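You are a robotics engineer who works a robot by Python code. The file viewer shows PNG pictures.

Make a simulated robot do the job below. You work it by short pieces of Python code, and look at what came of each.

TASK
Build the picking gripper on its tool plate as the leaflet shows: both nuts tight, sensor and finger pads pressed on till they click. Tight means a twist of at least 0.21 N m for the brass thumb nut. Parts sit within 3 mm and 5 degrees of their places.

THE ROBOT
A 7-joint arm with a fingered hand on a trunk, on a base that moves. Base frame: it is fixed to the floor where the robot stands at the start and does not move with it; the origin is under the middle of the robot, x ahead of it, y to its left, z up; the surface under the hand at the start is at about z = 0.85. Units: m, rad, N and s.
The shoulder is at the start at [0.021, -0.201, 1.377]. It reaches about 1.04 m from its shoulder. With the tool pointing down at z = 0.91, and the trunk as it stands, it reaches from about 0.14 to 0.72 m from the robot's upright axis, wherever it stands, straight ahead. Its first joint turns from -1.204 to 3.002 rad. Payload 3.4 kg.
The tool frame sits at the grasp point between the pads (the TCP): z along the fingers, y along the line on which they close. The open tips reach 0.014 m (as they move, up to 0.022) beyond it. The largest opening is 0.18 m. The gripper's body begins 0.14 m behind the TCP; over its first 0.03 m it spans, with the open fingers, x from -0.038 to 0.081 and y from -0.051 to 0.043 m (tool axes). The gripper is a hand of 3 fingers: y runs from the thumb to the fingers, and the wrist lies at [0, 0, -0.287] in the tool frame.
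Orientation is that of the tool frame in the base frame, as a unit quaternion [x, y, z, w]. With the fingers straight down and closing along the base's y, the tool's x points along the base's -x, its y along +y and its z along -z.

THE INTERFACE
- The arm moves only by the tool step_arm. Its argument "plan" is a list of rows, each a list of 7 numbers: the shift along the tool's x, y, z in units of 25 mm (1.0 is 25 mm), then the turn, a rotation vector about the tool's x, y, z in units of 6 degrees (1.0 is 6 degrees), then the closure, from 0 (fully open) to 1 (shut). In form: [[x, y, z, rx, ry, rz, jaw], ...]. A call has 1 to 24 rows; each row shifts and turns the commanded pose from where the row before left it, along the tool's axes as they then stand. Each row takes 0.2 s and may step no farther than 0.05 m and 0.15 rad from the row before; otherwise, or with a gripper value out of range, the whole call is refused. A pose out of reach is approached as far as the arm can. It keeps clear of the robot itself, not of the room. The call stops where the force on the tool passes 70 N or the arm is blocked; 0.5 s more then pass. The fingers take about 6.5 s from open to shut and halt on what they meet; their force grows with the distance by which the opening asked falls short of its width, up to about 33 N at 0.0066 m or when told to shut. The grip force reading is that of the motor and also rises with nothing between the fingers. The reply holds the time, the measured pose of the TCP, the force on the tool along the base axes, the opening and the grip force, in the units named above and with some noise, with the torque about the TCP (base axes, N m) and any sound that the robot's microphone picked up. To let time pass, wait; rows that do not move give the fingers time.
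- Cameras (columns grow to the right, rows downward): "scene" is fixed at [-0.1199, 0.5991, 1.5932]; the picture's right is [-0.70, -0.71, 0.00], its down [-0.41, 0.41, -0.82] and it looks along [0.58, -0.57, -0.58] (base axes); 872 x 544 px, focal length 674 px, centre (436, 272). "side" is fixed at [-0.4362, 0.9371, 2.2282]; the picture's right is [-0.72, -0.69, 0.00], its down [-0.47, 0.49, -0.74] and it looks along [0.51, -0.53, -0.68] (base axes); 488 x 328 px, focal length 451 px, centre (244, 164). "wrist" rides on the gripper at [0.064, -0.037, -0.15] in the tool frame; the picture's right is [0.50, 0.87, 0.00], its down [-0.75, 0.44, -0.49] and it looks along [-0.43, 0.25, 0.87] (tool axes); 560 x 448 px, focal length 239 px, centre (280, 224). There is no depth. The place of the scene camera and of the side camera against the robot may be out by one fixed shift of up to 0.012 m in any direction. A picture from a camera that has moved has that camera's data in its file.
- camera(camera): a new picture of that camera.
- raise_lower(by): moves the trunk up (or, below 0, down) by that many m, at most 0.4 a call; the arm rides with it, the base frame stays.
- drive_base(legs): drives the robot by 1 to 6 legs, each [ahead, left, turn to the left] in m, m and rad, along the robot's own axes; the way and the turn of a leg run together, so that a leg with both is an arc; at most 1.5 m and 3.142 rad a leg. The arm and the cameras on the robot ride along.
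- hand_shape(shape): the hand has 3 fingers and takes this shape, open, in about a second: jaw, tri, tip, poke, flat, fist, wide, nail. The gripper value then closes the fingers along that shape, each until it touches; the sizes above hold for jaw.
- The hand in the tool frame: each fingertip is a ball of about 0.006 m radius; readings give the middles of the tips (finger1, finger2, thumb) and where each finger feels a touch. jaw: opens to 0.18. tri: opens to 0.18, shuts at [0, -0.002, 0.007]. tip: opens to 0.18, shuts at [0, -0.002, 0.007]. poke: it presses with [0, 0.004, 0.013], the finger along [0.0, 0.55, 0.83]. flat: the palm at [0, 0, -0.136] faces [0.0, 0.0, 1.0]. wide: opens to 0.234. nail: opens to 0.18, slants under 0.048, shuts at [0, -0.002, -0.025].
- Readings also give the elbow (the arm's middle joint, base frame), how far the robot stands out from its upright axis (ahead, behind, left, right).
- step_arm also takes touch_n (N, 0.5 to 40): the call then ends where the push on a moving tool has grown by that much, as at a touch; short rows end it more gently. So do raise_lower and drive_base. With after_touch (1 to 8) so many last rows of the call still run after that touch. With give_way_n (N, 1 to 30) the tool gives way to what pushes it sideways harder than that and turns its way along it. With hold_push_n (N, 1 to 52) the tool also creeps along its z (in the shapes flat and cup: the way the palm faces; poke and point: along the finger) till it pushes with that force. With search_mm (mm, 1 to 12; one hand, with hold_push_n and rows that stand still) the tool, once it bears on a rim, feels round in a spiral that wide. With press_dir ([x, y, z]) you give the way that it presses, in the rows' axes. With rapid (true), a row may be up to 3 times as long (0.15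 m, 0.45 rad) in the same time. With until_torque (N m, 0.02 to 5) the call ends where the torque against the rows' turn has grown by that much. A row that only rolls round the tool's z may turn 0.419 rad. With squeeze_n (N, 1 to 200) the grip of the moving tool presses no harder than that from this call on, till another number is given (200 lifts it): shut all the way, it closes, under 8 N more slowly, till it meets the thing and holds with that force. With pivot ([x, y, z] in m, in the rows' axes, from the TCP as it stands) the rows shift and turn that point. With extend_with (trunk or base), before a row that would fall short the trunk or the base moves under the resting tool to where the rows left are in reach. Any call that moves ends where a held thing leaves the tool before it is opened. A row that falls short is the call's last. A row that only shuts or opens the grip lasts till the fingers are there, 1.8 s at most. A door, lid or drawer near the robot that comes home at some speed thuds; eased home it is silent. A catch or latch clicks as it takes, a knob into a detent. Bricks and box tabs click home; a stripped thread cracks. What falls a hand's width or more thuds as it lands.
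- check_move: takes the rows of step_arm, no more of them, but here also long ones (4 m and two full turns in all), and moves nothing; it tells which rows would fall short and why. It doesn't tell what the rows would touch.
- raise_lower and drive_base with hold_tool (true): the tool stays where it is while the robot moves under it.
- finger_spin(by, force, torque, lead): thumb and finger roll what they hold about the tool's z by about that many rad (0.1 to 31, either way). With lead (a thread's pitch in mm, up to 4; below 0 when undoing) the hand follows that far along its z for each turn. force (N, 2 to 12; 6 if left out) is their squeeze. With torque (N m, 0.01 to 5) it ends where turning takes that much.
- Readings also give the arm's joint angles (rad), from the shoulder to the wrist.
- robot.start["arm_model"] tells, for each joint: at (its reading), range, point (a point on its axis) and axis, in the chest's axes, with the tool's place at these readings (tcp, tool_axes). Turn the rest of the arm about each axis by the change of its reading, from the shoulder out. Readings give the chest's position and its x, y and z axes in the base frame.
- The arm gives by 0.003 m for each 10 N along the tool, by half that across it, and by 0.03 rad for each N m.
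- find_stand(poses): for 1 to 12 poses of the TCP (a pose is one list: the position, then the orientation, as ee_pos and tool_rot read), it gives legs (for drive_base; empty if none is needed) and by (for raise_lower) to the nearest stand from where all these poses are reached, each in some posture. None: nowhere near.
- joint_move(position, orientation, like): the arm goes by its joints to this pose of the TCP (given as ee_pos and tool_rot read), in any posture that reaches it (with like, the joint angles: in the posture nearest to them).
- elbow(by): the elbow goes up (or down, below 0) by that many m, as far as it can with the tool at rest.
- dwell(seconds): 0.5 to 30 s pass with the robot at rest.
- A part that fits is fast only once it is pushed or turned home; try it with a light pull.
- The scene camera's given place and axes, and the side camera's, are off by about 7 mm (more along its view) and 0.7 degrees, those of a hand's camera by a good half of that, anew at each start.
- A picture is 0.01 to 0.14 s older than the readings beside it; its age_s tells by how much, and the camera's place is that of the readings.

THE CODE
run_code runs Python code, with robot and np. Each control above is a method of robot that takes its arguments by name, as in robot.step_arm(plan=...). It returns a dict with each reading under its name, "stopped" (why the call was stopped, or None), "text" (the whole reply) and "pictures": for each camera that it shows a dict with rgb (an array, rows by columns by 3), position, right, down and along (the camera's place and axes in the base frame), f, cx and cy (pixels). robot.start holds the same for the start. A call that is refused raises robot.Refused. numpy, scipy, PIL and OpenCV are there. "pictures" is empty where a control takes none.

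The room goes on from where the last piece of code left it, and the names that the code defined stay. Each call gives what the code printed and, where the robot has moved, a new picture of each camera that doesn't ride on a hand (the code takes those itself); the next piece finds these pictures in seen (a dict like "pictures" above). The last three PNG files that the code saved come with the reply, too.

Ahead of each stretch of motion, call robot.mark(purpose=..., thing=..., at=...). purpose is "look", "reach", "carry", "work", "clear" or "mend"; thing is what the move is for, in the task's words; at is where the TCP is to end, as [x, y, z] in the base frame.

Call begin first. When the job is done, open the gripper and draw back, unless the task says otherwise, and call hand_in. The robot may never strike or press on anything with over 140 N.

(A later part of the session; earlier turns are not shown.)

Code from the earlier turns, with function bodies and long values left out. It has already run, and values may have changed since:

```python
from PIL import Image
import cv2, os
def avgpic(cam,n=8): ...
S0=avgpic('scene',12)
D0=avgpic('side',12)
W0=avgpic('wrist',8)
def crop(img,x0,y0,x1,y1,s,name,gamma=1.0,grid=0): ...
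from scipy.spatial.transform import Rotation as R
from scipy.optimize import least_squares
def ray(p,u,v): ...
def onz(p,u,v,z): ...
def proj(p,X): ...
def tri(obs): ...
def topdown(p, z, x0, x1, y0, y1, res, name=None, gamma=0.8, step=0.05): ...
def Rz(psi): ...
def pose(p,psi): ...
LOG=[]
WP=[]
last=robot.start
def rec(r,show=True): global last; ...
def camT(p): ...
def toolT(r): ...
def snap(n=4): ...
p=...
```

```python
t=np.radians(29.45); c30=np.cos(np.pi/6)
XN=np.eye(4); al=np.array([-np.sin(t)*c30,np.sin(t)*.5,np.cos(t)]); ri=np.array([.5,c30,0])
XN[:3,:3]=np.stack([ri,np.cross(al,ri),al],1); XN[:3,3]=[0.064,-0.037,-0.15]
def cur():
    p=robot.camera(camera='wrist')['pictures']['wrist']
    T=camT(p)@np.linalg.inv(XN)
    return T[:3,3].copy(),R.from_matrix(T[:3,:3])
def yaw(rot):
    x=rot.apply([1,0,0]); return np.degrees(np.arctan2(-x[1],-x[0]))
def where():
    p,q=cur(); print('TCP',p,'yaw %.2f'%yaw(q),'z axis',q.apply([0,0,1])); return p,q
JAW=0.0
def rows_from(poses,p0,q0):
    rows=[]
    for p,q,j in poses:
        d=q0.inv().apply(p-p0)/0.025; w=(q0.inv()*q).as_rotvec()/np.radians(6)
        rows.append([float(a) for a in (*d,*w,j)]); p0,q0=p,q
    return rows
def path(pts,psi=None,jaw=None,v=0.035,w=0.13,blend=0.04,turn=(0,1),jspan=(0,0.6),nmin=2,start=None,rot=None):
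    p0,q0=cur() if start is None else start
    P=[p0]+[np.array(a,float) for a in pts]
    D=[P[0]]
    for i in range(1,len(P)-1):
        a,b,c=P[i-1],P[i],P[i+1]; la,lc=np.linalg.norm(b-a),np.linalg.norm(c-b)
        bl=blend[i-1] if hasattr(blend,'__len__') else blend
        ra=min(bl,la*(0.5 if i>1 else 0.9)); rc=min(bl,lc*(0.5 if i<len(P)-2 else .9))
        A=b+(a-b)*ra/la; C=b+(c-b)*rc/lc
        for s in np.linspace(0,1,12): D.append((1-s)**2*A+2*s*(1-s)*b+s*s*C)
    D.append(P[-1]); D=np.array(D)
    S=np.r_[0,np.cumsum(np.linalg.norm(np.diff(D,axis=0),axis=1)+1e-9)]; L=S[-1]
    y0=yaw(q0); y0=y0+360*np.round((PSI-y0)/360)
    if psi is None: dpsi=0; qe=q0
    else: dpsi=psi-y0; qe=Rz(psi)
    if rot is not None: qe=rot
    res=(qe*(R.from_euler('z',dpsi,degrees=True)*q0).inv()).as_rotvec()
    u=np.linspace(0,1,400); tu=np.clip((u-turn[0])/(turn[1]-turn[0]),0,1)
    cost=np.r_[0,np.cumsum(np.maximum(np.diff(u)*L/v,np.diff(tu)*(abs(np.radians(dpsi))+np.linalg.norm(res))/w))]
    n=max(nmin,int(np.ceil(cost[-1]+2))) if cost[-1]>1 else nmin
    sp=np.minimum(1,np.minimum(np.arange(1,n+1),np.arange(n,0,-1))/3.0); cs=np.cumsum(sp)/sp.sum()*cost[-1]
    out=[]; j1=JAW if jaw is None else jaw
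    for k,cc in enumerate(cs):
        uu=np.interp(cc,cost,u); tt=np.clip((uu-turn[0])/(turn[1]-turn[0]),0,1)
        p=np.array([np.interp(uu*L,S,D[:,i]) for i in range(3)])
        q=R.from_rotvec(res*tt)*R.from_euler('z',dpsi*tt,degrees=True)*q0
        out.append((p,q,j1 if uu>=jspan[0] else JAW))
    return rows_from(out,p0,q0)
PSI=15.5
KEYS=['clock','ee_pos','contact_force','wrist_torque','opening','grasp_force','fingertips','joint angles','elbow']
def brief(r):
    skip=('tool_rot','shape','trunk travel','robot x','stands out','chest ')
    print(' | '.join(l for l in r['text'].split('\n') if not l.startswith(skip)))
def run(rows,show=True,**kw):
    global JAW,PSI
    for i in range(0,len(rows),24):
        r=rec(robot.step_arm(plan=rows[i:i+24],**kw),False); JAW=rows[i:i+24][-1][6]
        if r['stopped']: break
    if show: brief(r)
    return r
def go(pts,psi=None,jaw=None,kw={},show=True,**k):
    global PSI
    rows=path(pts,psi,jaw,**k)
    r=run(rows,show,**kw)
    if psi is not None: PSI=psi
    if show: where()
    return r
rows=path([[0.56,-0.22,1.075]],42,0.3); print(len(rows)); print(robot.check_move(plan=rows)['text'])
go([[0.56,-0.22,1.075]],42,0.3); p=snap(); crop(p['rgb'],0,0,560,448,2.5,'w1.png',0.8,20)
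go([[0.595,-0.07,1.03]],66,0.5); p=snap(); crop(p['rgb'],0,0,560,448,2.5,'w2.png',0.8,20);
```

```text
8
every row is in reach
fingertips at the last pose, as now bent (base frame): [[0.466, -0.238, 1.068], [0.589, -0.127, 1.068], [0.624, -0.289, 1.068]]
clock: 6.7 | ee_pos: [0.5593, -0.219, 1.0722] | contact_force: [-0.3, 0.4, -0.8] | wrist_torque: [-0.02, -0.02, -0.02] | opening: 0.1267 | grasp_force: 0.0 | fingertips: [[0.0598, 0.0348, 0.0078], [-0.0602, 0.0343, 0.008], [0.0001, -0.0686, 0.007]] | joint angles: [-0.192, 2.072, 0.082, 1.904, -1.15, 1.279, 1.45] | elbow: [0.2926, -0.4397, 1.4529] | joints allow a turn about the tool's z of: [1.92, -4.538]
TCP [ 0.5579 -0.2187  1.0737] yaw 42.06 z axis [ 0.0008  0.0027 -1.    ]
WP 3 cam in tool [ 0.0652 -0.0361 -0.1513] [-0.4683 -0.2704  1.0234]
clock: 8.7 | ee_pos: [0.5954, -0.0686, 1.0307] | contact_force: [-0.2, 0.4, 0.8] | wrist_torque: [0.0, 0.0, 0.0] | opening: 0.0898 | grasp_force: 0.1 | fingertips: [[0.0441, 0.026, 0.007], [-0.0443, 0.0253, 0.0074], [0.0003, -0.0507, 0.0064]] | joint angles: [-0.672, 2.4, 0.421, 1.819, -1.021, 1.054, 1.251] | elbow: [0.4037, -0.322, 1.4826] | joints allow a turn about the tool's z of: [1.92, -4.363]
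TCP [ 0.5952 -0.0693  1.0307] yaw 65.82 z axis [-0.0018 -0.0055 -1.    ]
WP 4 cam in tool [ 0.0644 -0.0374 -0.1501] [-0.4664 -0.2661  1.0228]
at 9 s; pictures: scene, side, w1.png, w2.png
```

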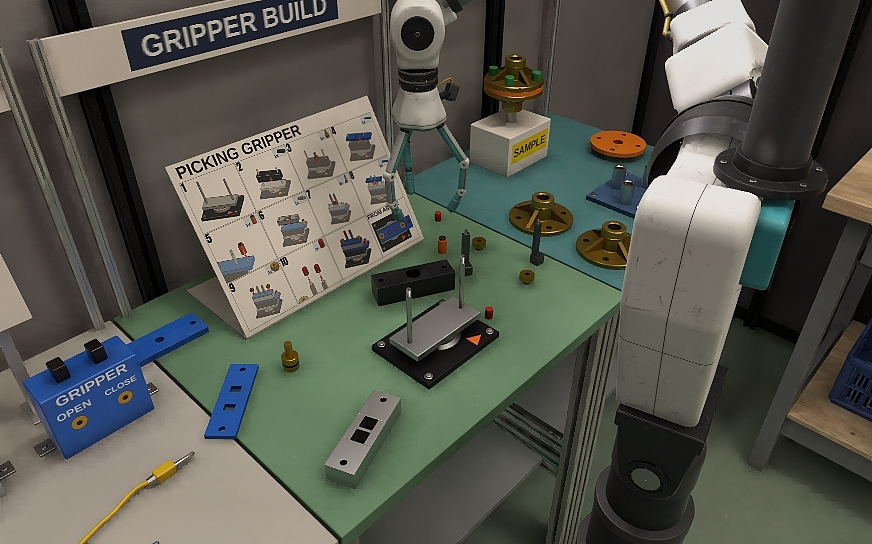

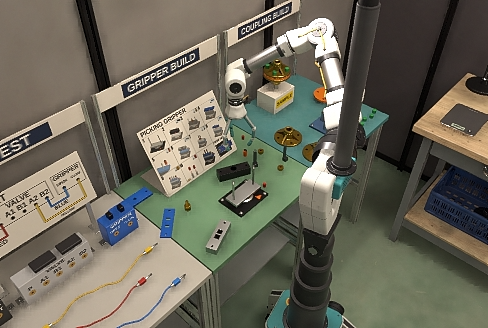

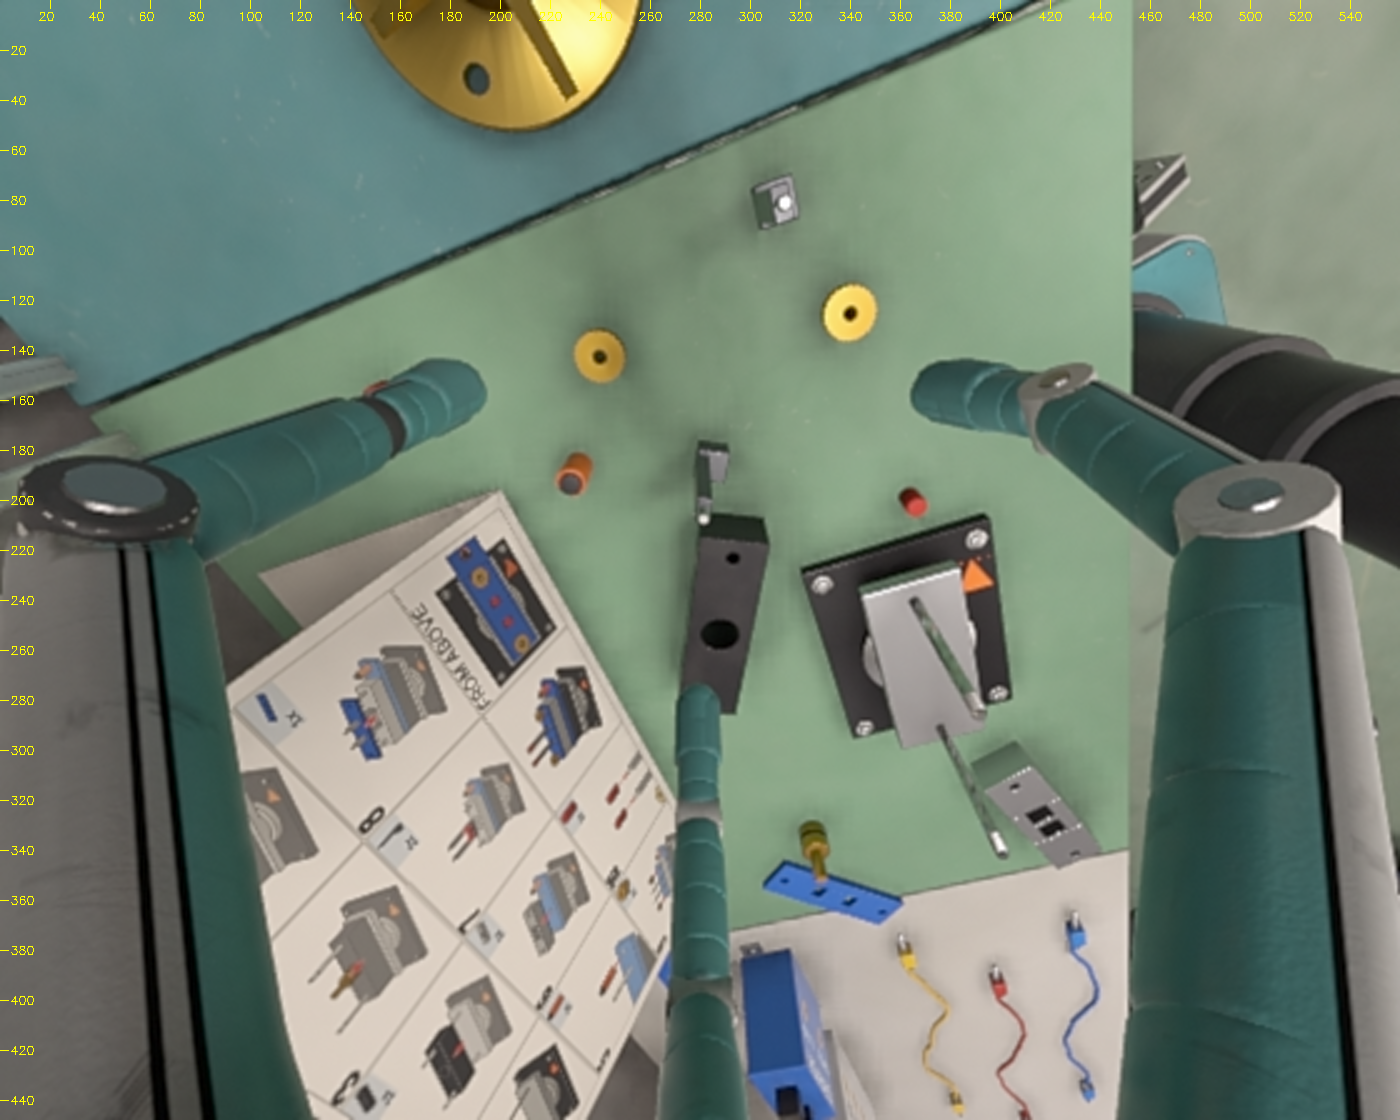

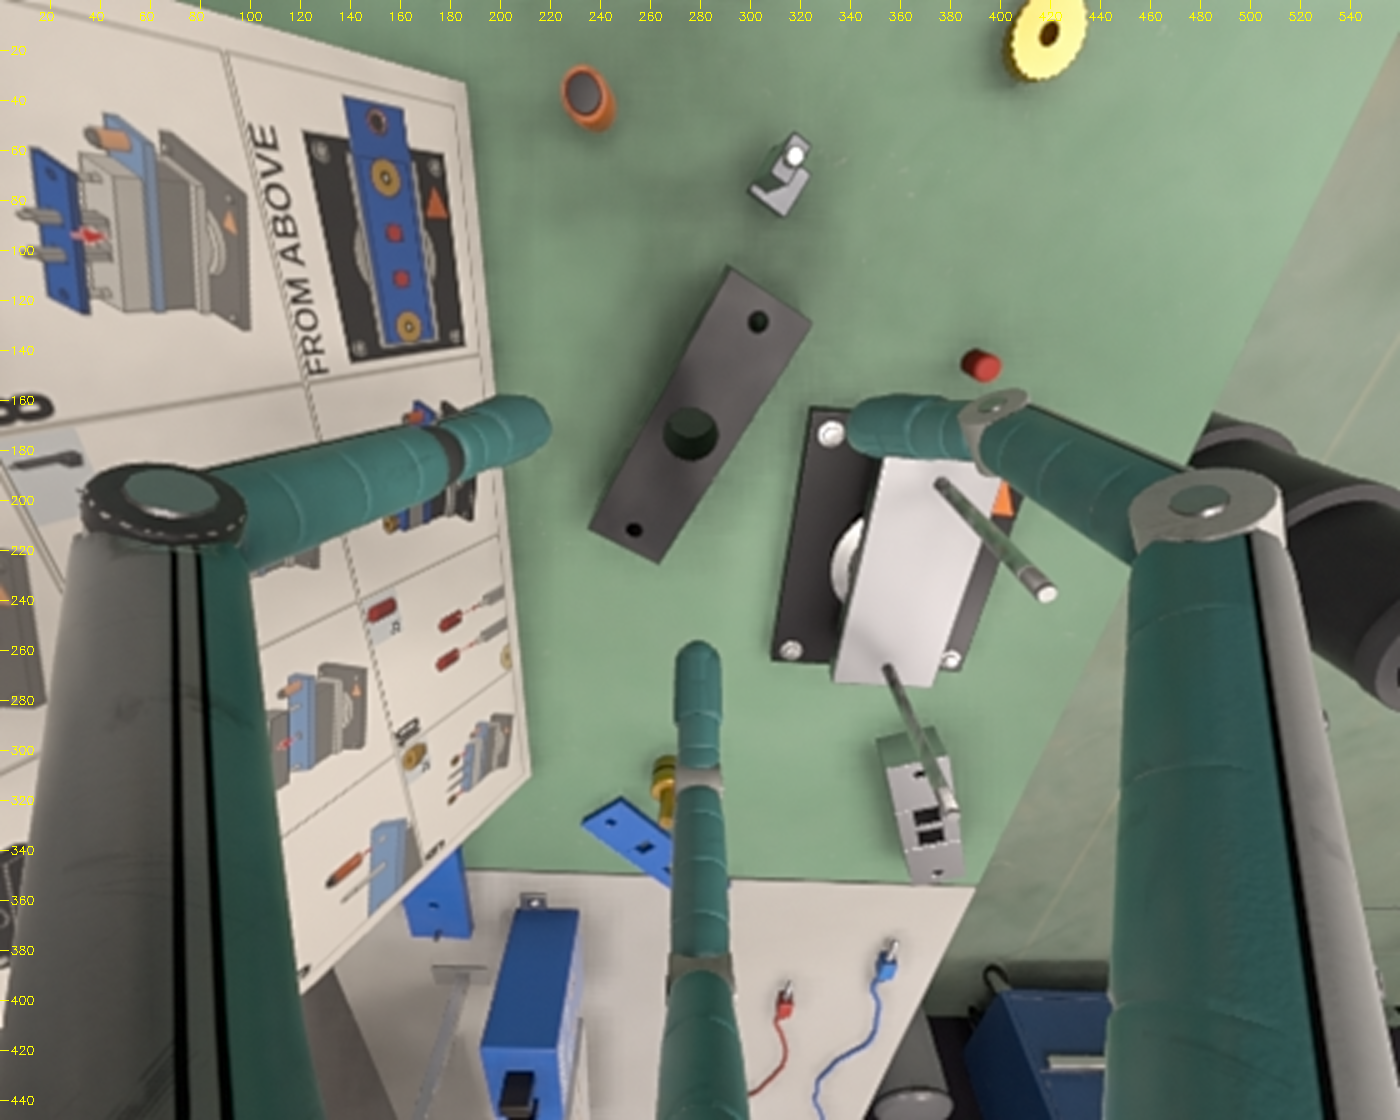

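```python
from scipy import ndimage as ndi
def blob(p,u,v,r,sign=-1,ch=None):
    g=np.asarray(p['rgb'],float); g=g.mean(2) if ch is None else g@np.array(ch,float)
    s=6; W=int(r*1.8+3)
    for it in range(2):
        xs=u+np.arange(-W*s,W*s+1)/s; ys=v+np.arange(-W*s,W*s+1)/s
        X,Y=np.meshgrid(xs,ys); a=sign*ndi.map_coordinates(g,[Y-.5,X-.5],order=1,mode='nearest')
        d=np.hypot(X-u,Y-v)
        hi=np.percentile(a[d<r*0.7],70); lo=np.median(a[(d>r*1.2+0.8)&(d<r*1.4+1.8)])
        m=(a>(hi+lo)/2)&(d<r*1.5+1); lab,n=ndi.label(m)
        if n==0: return None
        k=np.argmax([(lab[d<r]==i).sum() for i in range(1,n+1)])+1
        m=ndi.binary_fill_holes(lab==k); u,v=X[m].mean(),Y[m].mean()
    return u,v
def PIC(k): return S0 if k=='S' else D0 if k=='D' else WP[k]
OBS={}
def add(k,name,u,v,r=0,sign=-1,ch=None):
    if r: u,v=blob(PIC(k),u,v,r,sign,ch)
    OBS[(k,name)]=(u,v)
def mosaic(items,name,W=12,s=7,cols=8,gamma=0.7):
    T=[]
    for p,lab,u,v in items:
        xs=(u+(np.arange(2*W*s)+.5)/s-W-.5).astype(np.float32); ys=(v+(np.arange(2*W*s)+.5)/s-W-.5).astype(np.float32)
        X,Y=np.meshgrid(xs,ys); a=cv2.remap(np.asarray(p['rgb'],np.float32),X,Y,cv2.INTER_CUBIC)
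        a=(255*(np.clip(a,0,255)/255)**gamma).astype(np.uint8).copy()
        cv2.drawMarker(a,(W*s,W*s),(255,0,0),0,9,1); cv2.putText(a,lab,(2,12),0,0.45,(255,255,0),1); a[0]=0;a[:,0]=0; T.append(a)
    while len(T)%cols: T.append(T[0]*0)
    Image.fromarray(np.vstack([np.hstack(T[i:i+cols]) for i in range(0,len(T),cols)])).save(name)
def showobs(keys,name): mosaic([(PIC(k),f'{k}:{n}',*OBS[(k,n)]) for (k,n) in OBS if k in keys],name)
for a in [('bA',444.5,266.8,2.3),('bore',413.3,273.5,6),('bB',380.8,280.2,2.3),('n1',479,240.5,1.8),('n2',527,273.8,1.8),('k1',489.7,331,4,1),('k3',381.3,344,4,1),('k4',428.6,375.7,4,1),
  ('gA',383.2,399.6,3),('gB',343.4,462.4,3),('cA',242.4,369.4,2.5),('cB',221.6,428.6,3),('lA',192.8,322.7,2.5),('lC',159.5,339.4,3.6),('sen',442.3,237.7,2.8,-1),('f1',466.2,229.7),('f2',538.3,219.8),('sR',462.6,256),('sL',408.7,289),('tri',474.6,339,4,1,[1,0,-1])]: add('S',*a)
for a in [('bA',246,165.2,1.2),('bore',233.5,168.2,2.4),('gA',224.6,222.6,1.3),('gB',212,245.8,1.3),('cA',169.3,210.5,1.2),('lA',146,191.3,1.2),('lC',134.6,198.7,1.6),('k1',264.8,193.6,1.7,1),('k3',222.3,199.8,1.7,1),('k4',241.2,213,1.7,1),('tri',258,196.8,2,1,[1,0,-1])]: add('D',*a)
for a in [('bore',382.3,308.5,3.5),('n1',324.3,280.5,1.2),('n2',362.6,248.6,1.2),('k1',424.6,258.6,2.4,1),('k2',397.4,284.3,2,1),('tri',432,264.5,3,1,[1,0,-1]),('F1',312.3,174.5,2.2),('F2',286,192.6,2.2),('F3',329,198.4,2.2),('F4',303.4,215,2.2)]: add(0,*a)
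for a in [('bore',366.2,285.3,5),('bA',361,265,1.8),('bB',370.6,304,1.5),('n1',301,229.3,1.8),('n2',367,189,2),('k1',438,226.6,3.5,1),('k2',392,258,3,1),('tri',443,236.6,3,1,[1,0,-1]),('F1',332.6,28,4.5),('F2',283,51.6,4.5),('F3',345,85.3,4),('F4',299.6,105,3.7),('f2',341.1,194,1.8,1),('sen',306.4,263.5,2.6,-1),('cA',421,346.5,1.5),('lA',396.7,384.8,1.5)]: add(2,*a)
del OBS[(2,'lA')]
for a in [('bore',287.7,253.5,6.5),('bA',293,223.2,2.6),('n1',239.8,142.6,3),('n2',340,125.3,3),('k1',390.6,215.3,4,1),('k2',329,233.6,3.6,1),('k3',345.7,291,3,1),('k4',399.3,277,3,1),('tri',390.3,231.3,4,1,[1,0,-1]),('f2',313.8,81,2.8,1),('f1',281.4,207.4,2.2,1),('sen',228.4,193,3.8,-1),('gA',406,314.6,2),('gB',430,341.2,1.5),('cA',313.3,352.3,1.4),('sR',392,285.6),('sL',400.8,341.6)]: add(3,*a)
for a in [('bore',276.2,173.3,10.5),('bA',303.2,128.5,4.3),('bB',253.6,211.8,3.4),('n2',419.6,13.6,4.5),('k2',332.5,173.2,5,1),('k3',316.3,260,4,1),('k4',380.5,263.6,4,1),('f1',318,62.4,3.4,1),('sen',232.8,36.3,7.5,-1),('sR',418.6,237.2,3.3,1),('sL',380.6,325.3),('gB',374.8,348.8,2)]: add(4,*a)
showobs(['S','D',0],'m1.png'); showobs([2,3,4],'m2.png')
```

```text
at 9 s; pictures: m1.png, m2.png
```

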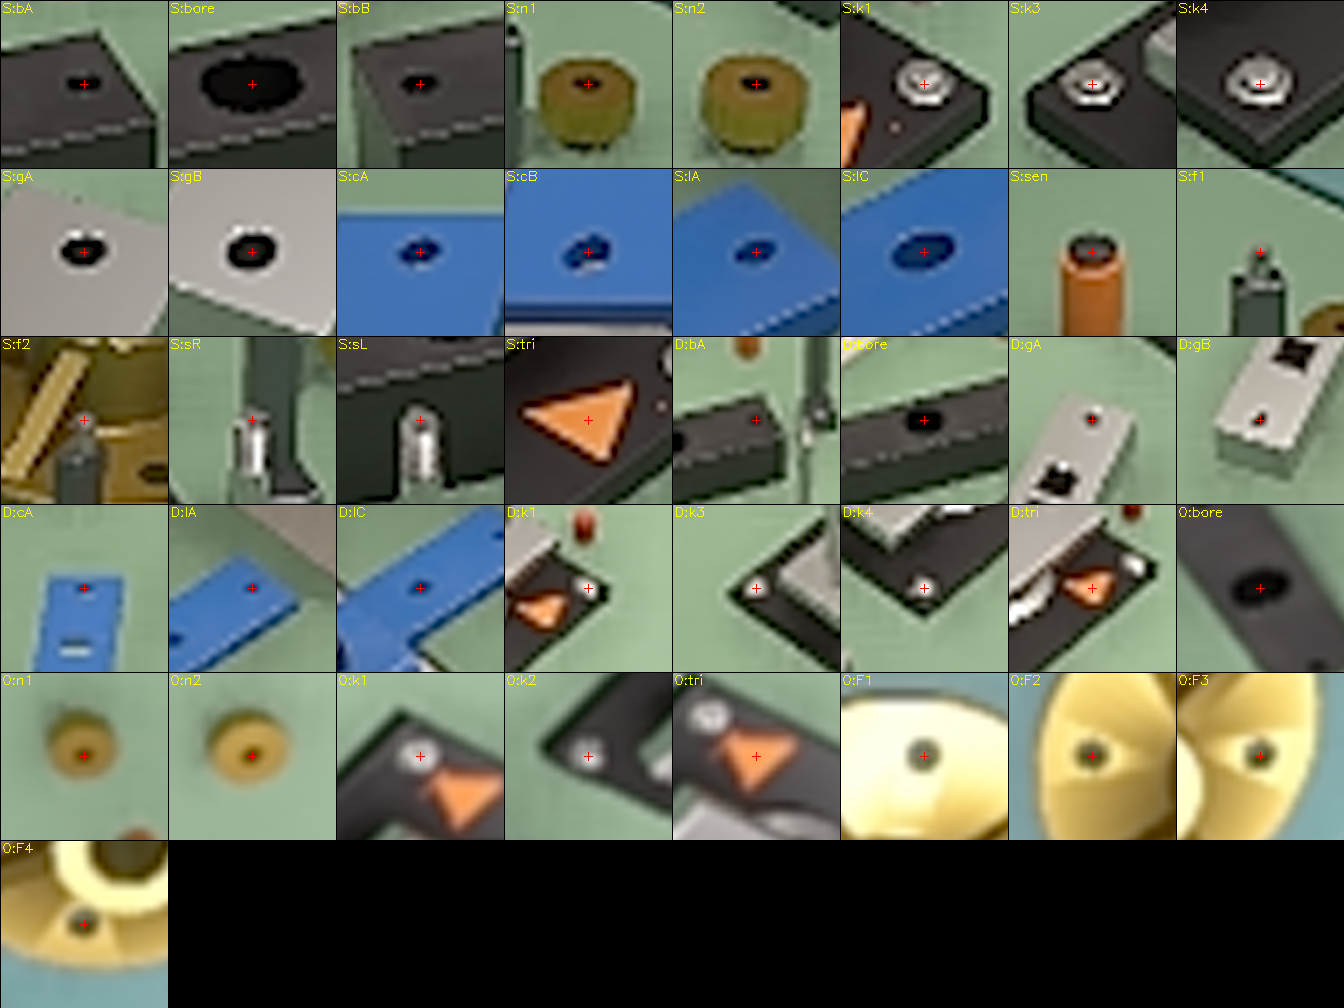

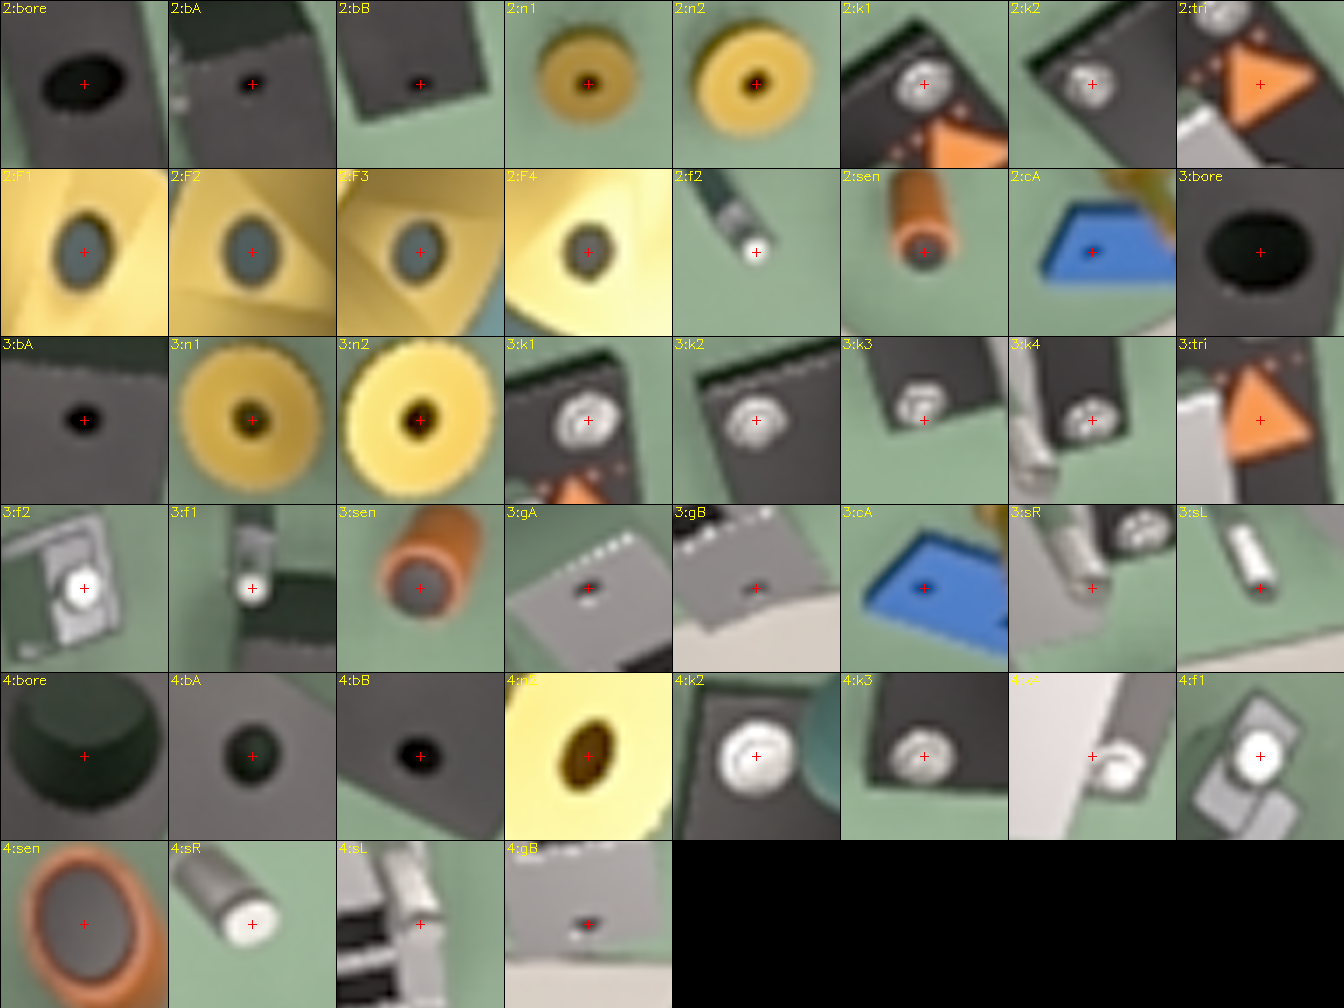

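```python
add(4,'bore',276.2,173.4); add(4,'k4',380.3,263.4); add(3,'k3',345.7,290.8); add(3,'gA',406,315.2); add(3,'gB',430.1,341.5); add(4,'gB',374.7,349.1)
# leaflet plane matches
LA=np.array([0.7061,-0.189,0.8644]); LB=np.array([0.8533,-0.1835,1.1227]); e2=(LB-LA)/np.linalg.norm(LB-LA); e1=np.array([-0.03,1,0]); e1-=e2*(e1@e2); e1/=np.linalg.norm(e1)
def rectL(p,res=0.001):
    A,B=np.meshgrid(np.arange(0,0.42,res),np.arange(0,0.3,res)); X=LA+A[...,None]*e1+B[...,None]*e2
    uv=proj(p,X).astype(np.float32)
    return cv2.GaussianBlur(cv2.remap(np.asarray(p['rgb'],np.float32),uv[...,0]-.5,uv[...,1]-.5,cv2.INTER_CUBIC),(0,0),1.8)
ref=rectL(S0)
cent=[(int(60+99*i),int(48+86*j)) for i in range(4) for j in range(3)]
for k in ['D',0,2,3,4]:
    im=rectL(PIC(k))
    for n,(a,b) in enumerate(cent):
        h=26;m=20
        res=cv2.matchTemplate(im[b-h-m:b+h+m+1,a-h-m:a+h+m+1],ref[b-h:b+h+1,a-h:a+h+1],cv2.TM_CCOEFF_NORMED)
        y,x=np.unravel_index(res.argmax(),res.shape)
        if res.max()>0.93 and 0<x<2*m and 0<y<2*m:
            dx=.5*(res[y,x-1]-res[y,x+1])/(res[y,x-1]-2*res[y,x]+res[y,x+1]); dy=.5*(res[y-1,x]-res[y+1,x])/(res[y-1,x]-2*res[y,x]+res[y+1,x])
            OBS[('S',f'L{n}')]=tuple(proj(S0,LA+a*.001*e1+b*.001*e2))
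            OBS[(k,f'L{n}')]=tuple(proj(PIC(k),LA+(a+x+dx-m)*.001*e1+(b+y+dy-m)*.001*e2))
def dT(x):
    T=np.eye(4); T[:3,3]=x[:3]; T[:3,:3]=R.from_rotvec(x[3:]).as_matrix(); return T
def withT(p,T):
    q=dict(p); q.update(position=T[:3,3].copy(),right=T[:3,0].copy(),down=T[:3,1].copy(),along=T[:3,2].copy()); return q
TOOLOBS=[]  # (view, point in tool frame, u, v, sigma_u, sigma_v)
def BA(verbose=True,sp=0.0005,sr=0.0015):
    global CAL,LM,VC
    names=sorted({n for k,n in OBS if sum(1 for kk,nn in OBS if nn==n)>1}); views=sorted({k for k,n in OBS if k not in('S','D')})
    X0=np.array([tri([(PIC(k),*OBS[(k,nn)]) for k,nn in OBS if nn==n])[0] for n in names])
    for i,n in enumerate(names):
        if {k for k,nn in OBS if nn==n}=={'S','D'} and n[0]!='L': X0[i]=onz(S0,*OBS[('S',n)],0.865)
    G={k:([names.index(n) for kk,n in OBS if kk==k and n in names],np.array([OBS[(kk,n)] for kk,n in OBS if kk==k and n in names])) for k in ['S','D']+views}
    CT={k:camT(PIC(k)) for k in G}; nv=len(views)
    def cams(x):
        C={'S':CT['S']@dT(x[6:12]),'D':CT['D']@dT(x[12:18])}
        for i,k in enumerate(views): C[k]=CT[k]@dT(x[18+6*i:24+6*i])@dT(x[:6])
        return C
    def f(x,split=False):
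        C=cams(x); X=x[18+6*nv:].reshape(-1,3); o={}
        for k,(ix,uv) in G.items(): o[k]=proj(withT(PIC(k),C[k]),X[ix])-uv
        if split: return o
        r=[(v/0.3).ravel() for v in o.values()]
        r=[np.sign(a)*np.sqrt(8*(np.sqrt(1+a*a/4)-1)) for a in r]
        pt=withT(W0,XN@dT(x[:6]))
        for Xt,u,v,su,sv in TOOLOBS: r.append((proj(pt,Xt)-[u,v])/[su,sv])
        r+=[x[:6]/([.003]*3+[.006]*3),x[6:12]/([.012]*3+[.012]*3),x[12:18]/([.012]*3+[.012]*3),x[18:18+6*nv]/np.tile([sp]*3+[sr]*3,nv)]
        return np.concatenate(r)
    s=least_squares(f,np.r_[np.zeros(18+6*nv),X0.ravel()],x_scale=1e-3); x=s.x
    sd=np.sqrt(np.diag(np.linalg.pinv(s.jac.T@s.jac)))
    CAL={'W':x[:6],'S':x[6:12],'D':x[12:18]}; LM=dict(zip(names,x[18+6*nv:].reshape(-1,3))); VC={k:withT(PIC(k),T) for k,T in cams(x).items()}
    if verbose:
        print('W',x[:6],sd[:6]);print('S',x[6:12],sd[6:12]);print('D',x[12:18]);print(x[18:18+6*nv].reshape(-1,6))
        for k,v in f(x,True).items(): print(k,len(v),'rms %.2f'%np.sqrt((v**2).mean()),[(names[G[k][0][i]],v[i].round(1)) for i in range(len(v)) if np.abs(v[i]).max()>0.7])
        for i,n in enumerate(names):
            if n[0] not in 'LF': print(n,LM[n],sd[18+6*nv+3*i:21+6*nv+3*i])
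BA()
pt=withT(W0,XN@dT(CAL['W']))
for k in [0,3,4]: print(proj(pt,np.array(WP[k]['r']['fingertips'])).ravel(), proj(withT(W0,XN),np.array(WP[k]['r']['fingertips'])).ravel())
```

```text
W [ 0.0006 -0.0007  0.0005 -0.0033  0.0078  0.0004] [0.0019 0.0021 0.0026 0.0019 0.0024 0.0032]
S [-0.0001  0.0015 -0.0117 -0.0037  0.0004 -0.002 ] [0.0035 0.004  0.0038 0.003  0.0033 0.0029]
D [-0.0052 -0.003  -0.0048  0.0032 -0.0013 -0.0031]
[[ 0.0002  0.     -0.     -0.0009  0.0003 -0.0001]
 [ 0.0001  0.     -0.0002 -0.0002  0.0008 -0.0001]
 [-0.0007 -0.0002  0.0003  0.0015 -0.0007 -0.0003]
 [ 0.0004  0.0001 -0.0001 -0.0006 -0.      0.0005]]
S 31 rms 0.09 []
D 22 rms 0.11 []
0 22 rms 0.10 []
2 24 rms 0.09 []
3 26 rms 0.15 []
4 16 rms 0.15 []
bA [ 0.5695 -0.1076  0.8976] [0.0019 0.0017 0.0033]
bB [0.6191 0.0009 0.8977] [0.0021 0.0019 0.0033]
bore [ 0.5945 -0.0538  0.8977] [0.002  0.0018 0.0033]
cA [0.6267 0.2803 0.8662] [0.0026 0.0025 0.0034]
f1 [ 0.5714 -0.1647  0.9518] [0.0018 0.0016 0.0032]
f2 [ 0.5002 -0.2846  0.952 ] [0.0017 0.0016 0.0032]
gA [0.4084 0.1803 0.8877] [0.0018 0.0019 0.0033]
gB [0.3615 0.2898 0.8871] [0.002  0.0021 0.0033]
k1 [ 0.4133 -0.0565  0.8709] [0.0015 0.0014 0.0033]
k2 [ 0.519  -0.0531  0.8705] [0.0018 0.0016 0.0034]
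k3 [0.5147 0.0917 0.8707] [0.0019 0.0018 0.0033]
k4 [0.4086 0.0886 0.8708] [0.0016 0.0016 0.0033]
lA [0.7779 0.2815 0.8713] [0.007  0.0037 0.0063]
lC [0.7745 0.3419 0.8732] [0.0067 0.0036 0.0062]
n1 [ 0.6068 -0.2428  0.8762] [0.0021 0.0018 0.0034]
n2 [ 0.469  -0.2221  0.8756] [0.0016 0.0014 0.0033]
sL [0.4628 0.0766 1.0025] [0.0017 0.0016 0.0031]
sR [ 0.4657 -0.0418  1.0031] [0.0015 0.0014 0.0031]
sen [ 0.6489 -0.182   0.8896] [0.0021 0.0019 0.0034]
tri [ 0.4174 -0.025   0.8702] [0.0015 0.0014 0.0033]
[410.1549 138.0406 277.2076 300.3303 143.3151 137.0308] [412.9755 137.72   279.6641 300.2519 147.3019 137.3579]
[368.7094 158.5734 277.0905 278.0687 185.9604 158.5717] [371.3952 158.3506 279.5958 277.9415 189.3653 158.6614]
[343.5991 172.58   277.2198 261.9101 211.6581 172.0743] [346.245  172.3898 279.7637 261.7553 214.7886 172.0519]
at 9 s; pictures: none, as the robot has not moved
```

```python
def edge_along(p,u,v,du,dv,r0,r1):
    s=np.arange(r0,r1,0.1); a=np.stack([ndi.map_coordinates(np.asarray(p['rgb'],float)[...,c],[v+s*dv-.5,u+s*du-.5],order=1) for c in range(3)],1)
    g=np.linalg.norm(ndi.gaussian_filter1d(a,6,axis=0,order=1,mode='nearest'),axis=1); i=g.argmax()
    return u+s[i]*du,v+s[i]*dv,g[i]*10
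pn=withT(W0,XN); EP=[]; tiles=[]
for k,angs in [(2,[-155,-90,-35]),(3,[-170,-90,-15]),(4,[180,-90,-5])]:
    for c,a0 in zip(np.array(WP[k]['r']['fingertips']),angs):
        u,v=proj(pn,c); rr=0.0065*238.6/((c-pn['position'])@pn['along'])
        x0,y0=int(u)-20,int(v)-20; a=crop(WP[k]['rgb'],x0,y0,x0+40,y0+40,10,None,0.7)
        for an in np.radians(a0+np.arange(-70,71,14)):
            eu,ev,g=edge_along(WP[k],u,v,np.cos(an),np.sin(an),rr-5,rr+5); EP.append((c,eu,ev))
            cv2.circle(a,(int((eu-x0)*10),int((ev-y0)*10)),2,(255,0,0),-1)
        cv2.drawMarker(a,(int((u-x0)*10),int((v-y0)*10)),(255,255,0),0,9,1); tiles.append(a)
Image.fromarray(np.vstack([np.hstack(tiles[i:i+3]) for i in (0,3,6)])).save('m1.png')
```

```text
at 9 s; pictures: m1.png
```

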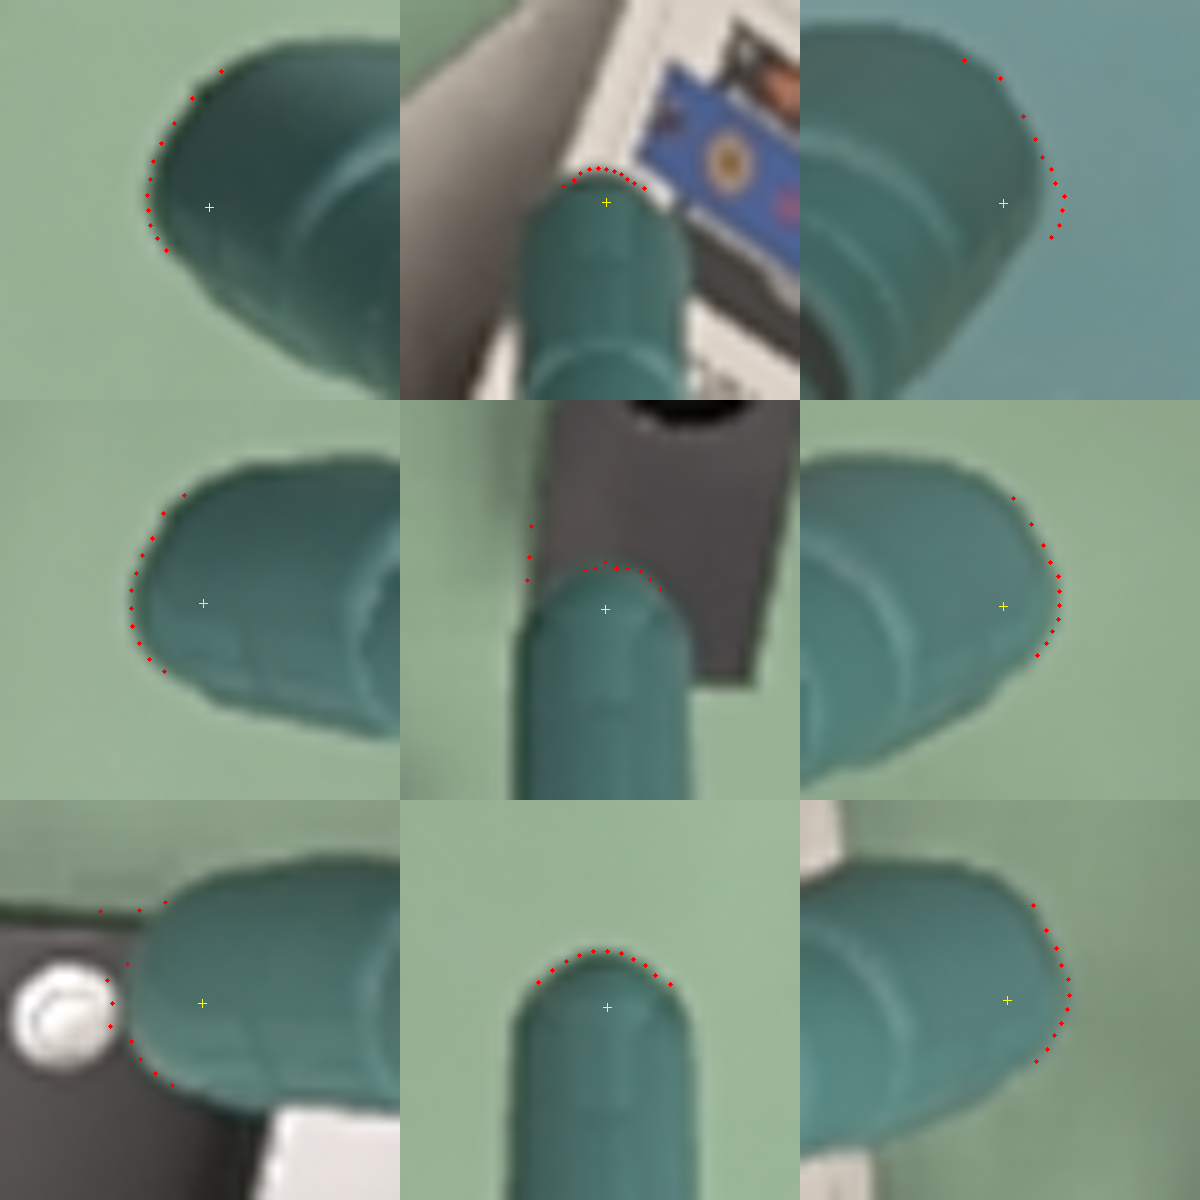

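```python
TOOLOBS=[]
for Xt,du in [([0.022,-0.0127,0.007],-0.6),([0.0415,-0.024,0.007],-0.75),([-0.0443,0.0253,0.007],-0.3),([-0.0835,0.0478,0.007],-0.3)]:
    u,v=proj(pn,Xt); TOOLOBS.append((np.array(Xt),u+du,v,0.4,3.0))
BA()
def cal(p):
    k='W' if p['f']<300 else 'S' if p['f']>600 else 'D'
    return withT(p,camT(p)@dT(CAL[k]))
zb=LM['bore'][2]
C=np.array([onz(VC[4],u,v,zb) for u,v in [(291.5,106.5),(325,129.2),(263.4,225.6),(235.3,211.2)]]); print(C,np.linalg.norm(C-np.roll(C,1,0),axis=1))
# block height from the scene picture
top=onz(VC['S'],378.3,288.2,zb); print(top)
for z in np.arange(0.85,0.864,0.002): print(round(z,3),proj(VC['S'],[top[0],top[1],z]))
crop(S0['rgb'],365,250,475,320,12,'m1.png',0.6,5)
crop(WP[4]['rgb'],225,95,435,335,5,'m2.png',0.6,10);
```

```text
W [-0.0008 -0.0011 -0.0005 -0.0035  0.0069  0.0027] [0.0004 0.001  0.0021 0.0018 0.002  0.0021]
S [-0.0029  0.0002 -0.0135 -0.0041  0.0021 -0.0004] [0.0027 0.0038 0.0027 0.0029 0.0024 0.0024]
D [-0.0076 -0.0039 -0.0083  0.0032 -0.0005 -0.0011]
[[ 0.0003 -0.     -0.0001 -0.0008  0.0009 -0.0002]
 [ 0.0001  0.0001 -0.0002 -0.0002  0.0009 -0.0002]
 [-0.0007 -0.0002  0.0003  0.0014 -0.0006 -0.0004]
 [ 0.0004 -0.     -0.0001 -0.0005 -0.0001  0.0002]]
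S 31 rms 0.09 []
D 22 rms 0.11 []
0 22 rms 0.10 []
2 24 rms 0.09 []
3 26 rms 0.15 []
4 16 rms 0.16 []
bA [ 0.5711 -0.1082  0.8974] [0.0006 0.0011 0.0022]
bB [0.621  0.0005 0.8976] [0.0007 0.0012 0.0023]
bore [ 0.5962 -0.0543  0.8975] [0.0006 0.0012 0.0022]
cA [0.6293 0.2805 0.8661] [0.0011 0.0016 0.0024]
f1 [ 0.5728 -0.1655  0.9517] [0.0005 0.001  0.0022]
f2 [ 0.5011 -0.2856  0.9519] [0.0006 0.0009 0.0022]
gA [0.4101 0.1808 0.8876] [0.001  0.0014 0.0023]
gB [0.3634 0.2907 0.887 ] [0.0012 0.0015 0.0024]
k1 [ 0.4146 -0.0566  0.8707] [0.0007 0.0011 0.0022]
k2 [ 0.5205 -0.0534  0.8702] [0.0007 0.0012 0.0023]
k3 [0.5166 0.0918 0.8706] [0.0008 0.0013 0.0023]
k4 [0.4102 0.0889 0.8706] [0.0009 0.0012 0.0023]
lA [0.781  0.2814 0.8711] [0.0064 0.003  0.0059]
lC [0.7777 0.342  0.8731] [0.0062 0.0027 0.0057]
n1 [ 0.6081 -0.2438  0.8759] [0.0007 0.0011 0.0023]
n2 [ 0.4699 -0.2228  0.8754] [0.0007 0.0009 0.0022]
sL [0.4645 0.0767 1.0027] [0.0007 0.0012 0.0022]
sR [ 0.4671 -0.0421  1.0032] [0.0006 0.001  0.0021]
sen [ 0.6505 -0.183   0.8894] [0.0007 0.0011 0.0023]
tri [ 0.4187 -0.025   0.87  ] [0.0007 0.0011 0.0022]
[[ 0.587  -0.1292  0.8975]
 [ 0.5469 -0.1104  0.8975]
 [ 0.6069  0.02    0.8975]
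 [ 0.6453  0.0017  0.8975]] [0.1433 0.0443 0.1435 0.0426]
[0.607  0.0188 0.8975]
0.85 [379.5898 309.6045]
0.852 [379.5368 308.724 ]
0.854 [379.4836 307.8418]
0.856 [379.4303 306.9579]
0.858 [379.377  306.0722]
0.86 [379.3235 305.1848]
0.862 [379.2699 304.2957]
0.864 [379.2162 303.4049]
at 9 s; pictures: m1.png, m2.png
```

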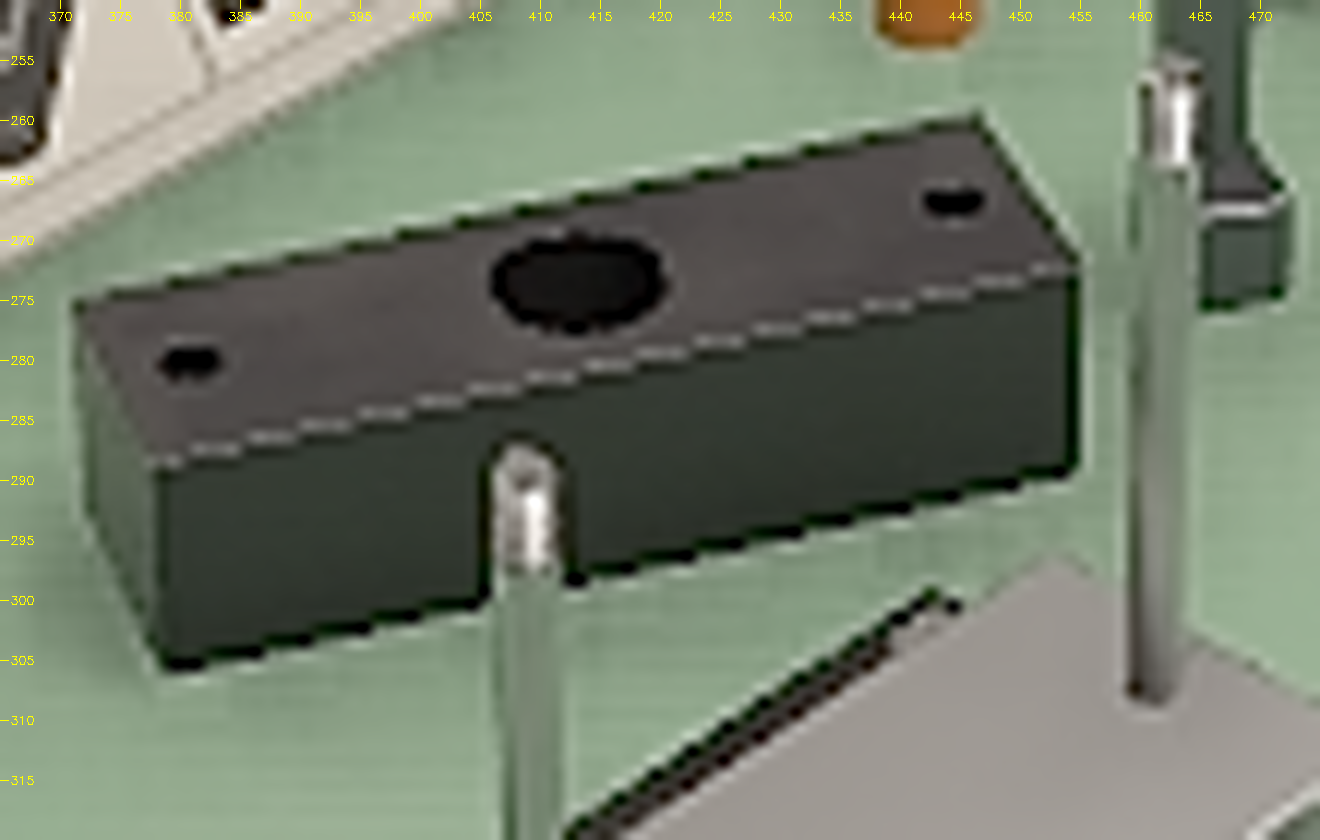

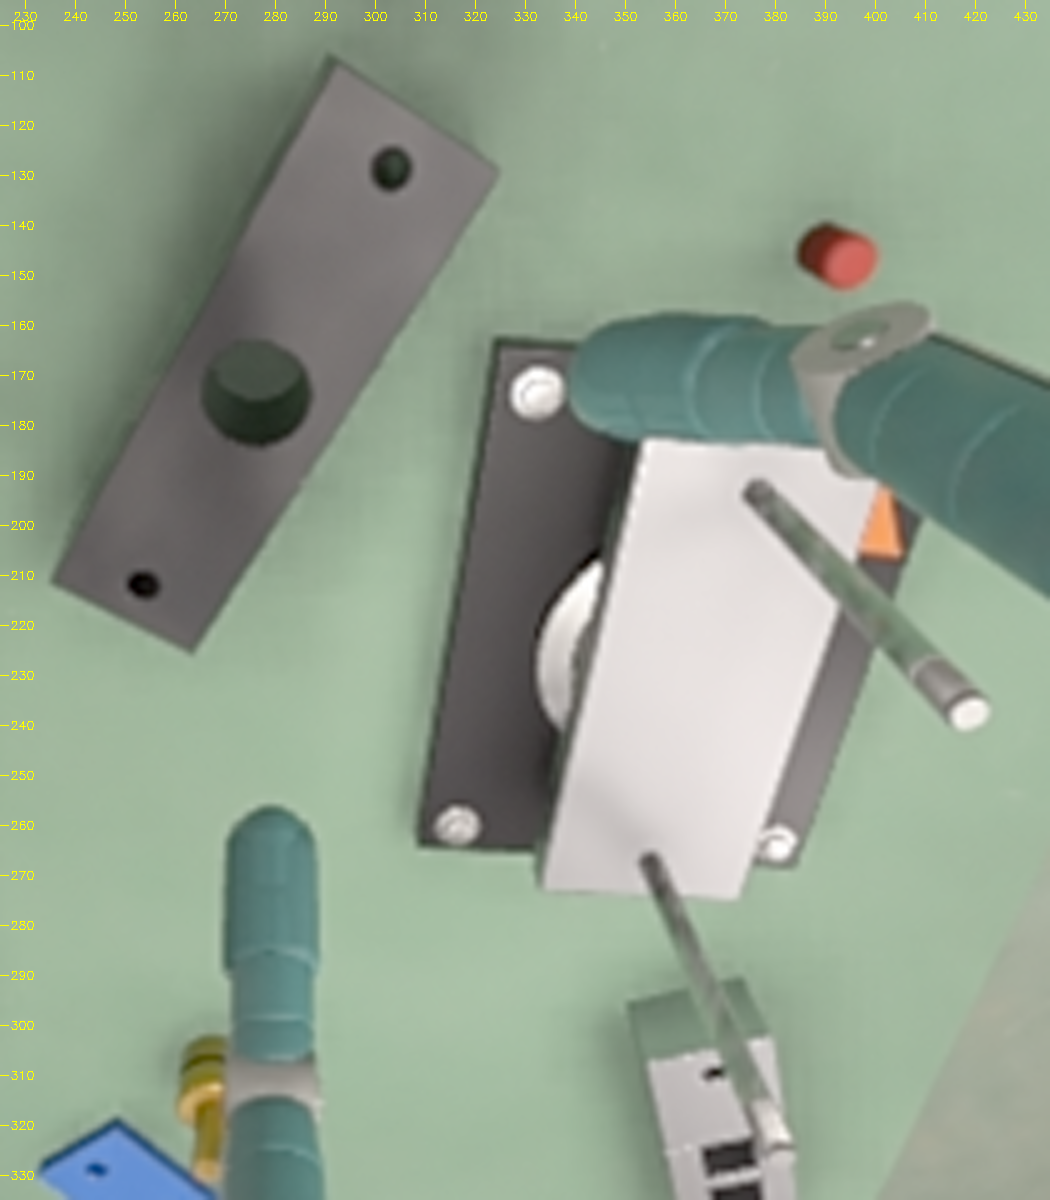

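```python
ZT=0.858
def ydir(psi): return np.array([-np.sin(np.radians(psi)),np.cos(np.radians(psi)),0])
def show(p,name='w.png'): crop(p['rgb'],0,0,560,448,2.5,name,0.75,20)
d=LM['bB']-LM['bA']; psi=np.degrees(np.arctan2(d[1],d[0])); c=(LM['bB']+LM['bA'])/2
g=c+0.0092*ydir(psi); g[2]=0.889; print(psi,g)
robot.mark(purpose='reach',thing='black cylinder block',at=g.tolist())
go([g+[0,0,0.05],g],psi,0.5,v=0.025); p=snap(); show(p)
```

```text
65.33211217855123 [ 0.5877 -0.05    0.889 ]
clock: 11.0 | ee_pos: [0.5909, -0.0507, 0.8899] | contact_force: [0.0, 0.9, -0.7] | wrist_torque: [0.03, -0.02, 0.02] | opening: 0.09 | grasp_force: 0.0 | fingertips: [[0.0441, 0.026, 0.007], [-0.0451, 0.0261, 0.0081], [0.0003, -0.0507, 0.0064]] | joint angles: [-0.986, 2.463, 0.45, 1.789, -1.194, 0.81, 1.4] | elbow: [0.4643, -0.284, 1.4194] | joints allow a turn about the tool's z of: [1.571, -4.363]
TCP [ 0.5896 -0.0509  0.8899] yaw 65.74 z axis [ 0.0033 -0.0002 -1.    ]
WP 5 cam in tool [ 0.0648 -0.0358 -0.1499] [-0.4657 -0.2696  1.0233]
at 11 s; pictures: scene, side, w.png
```

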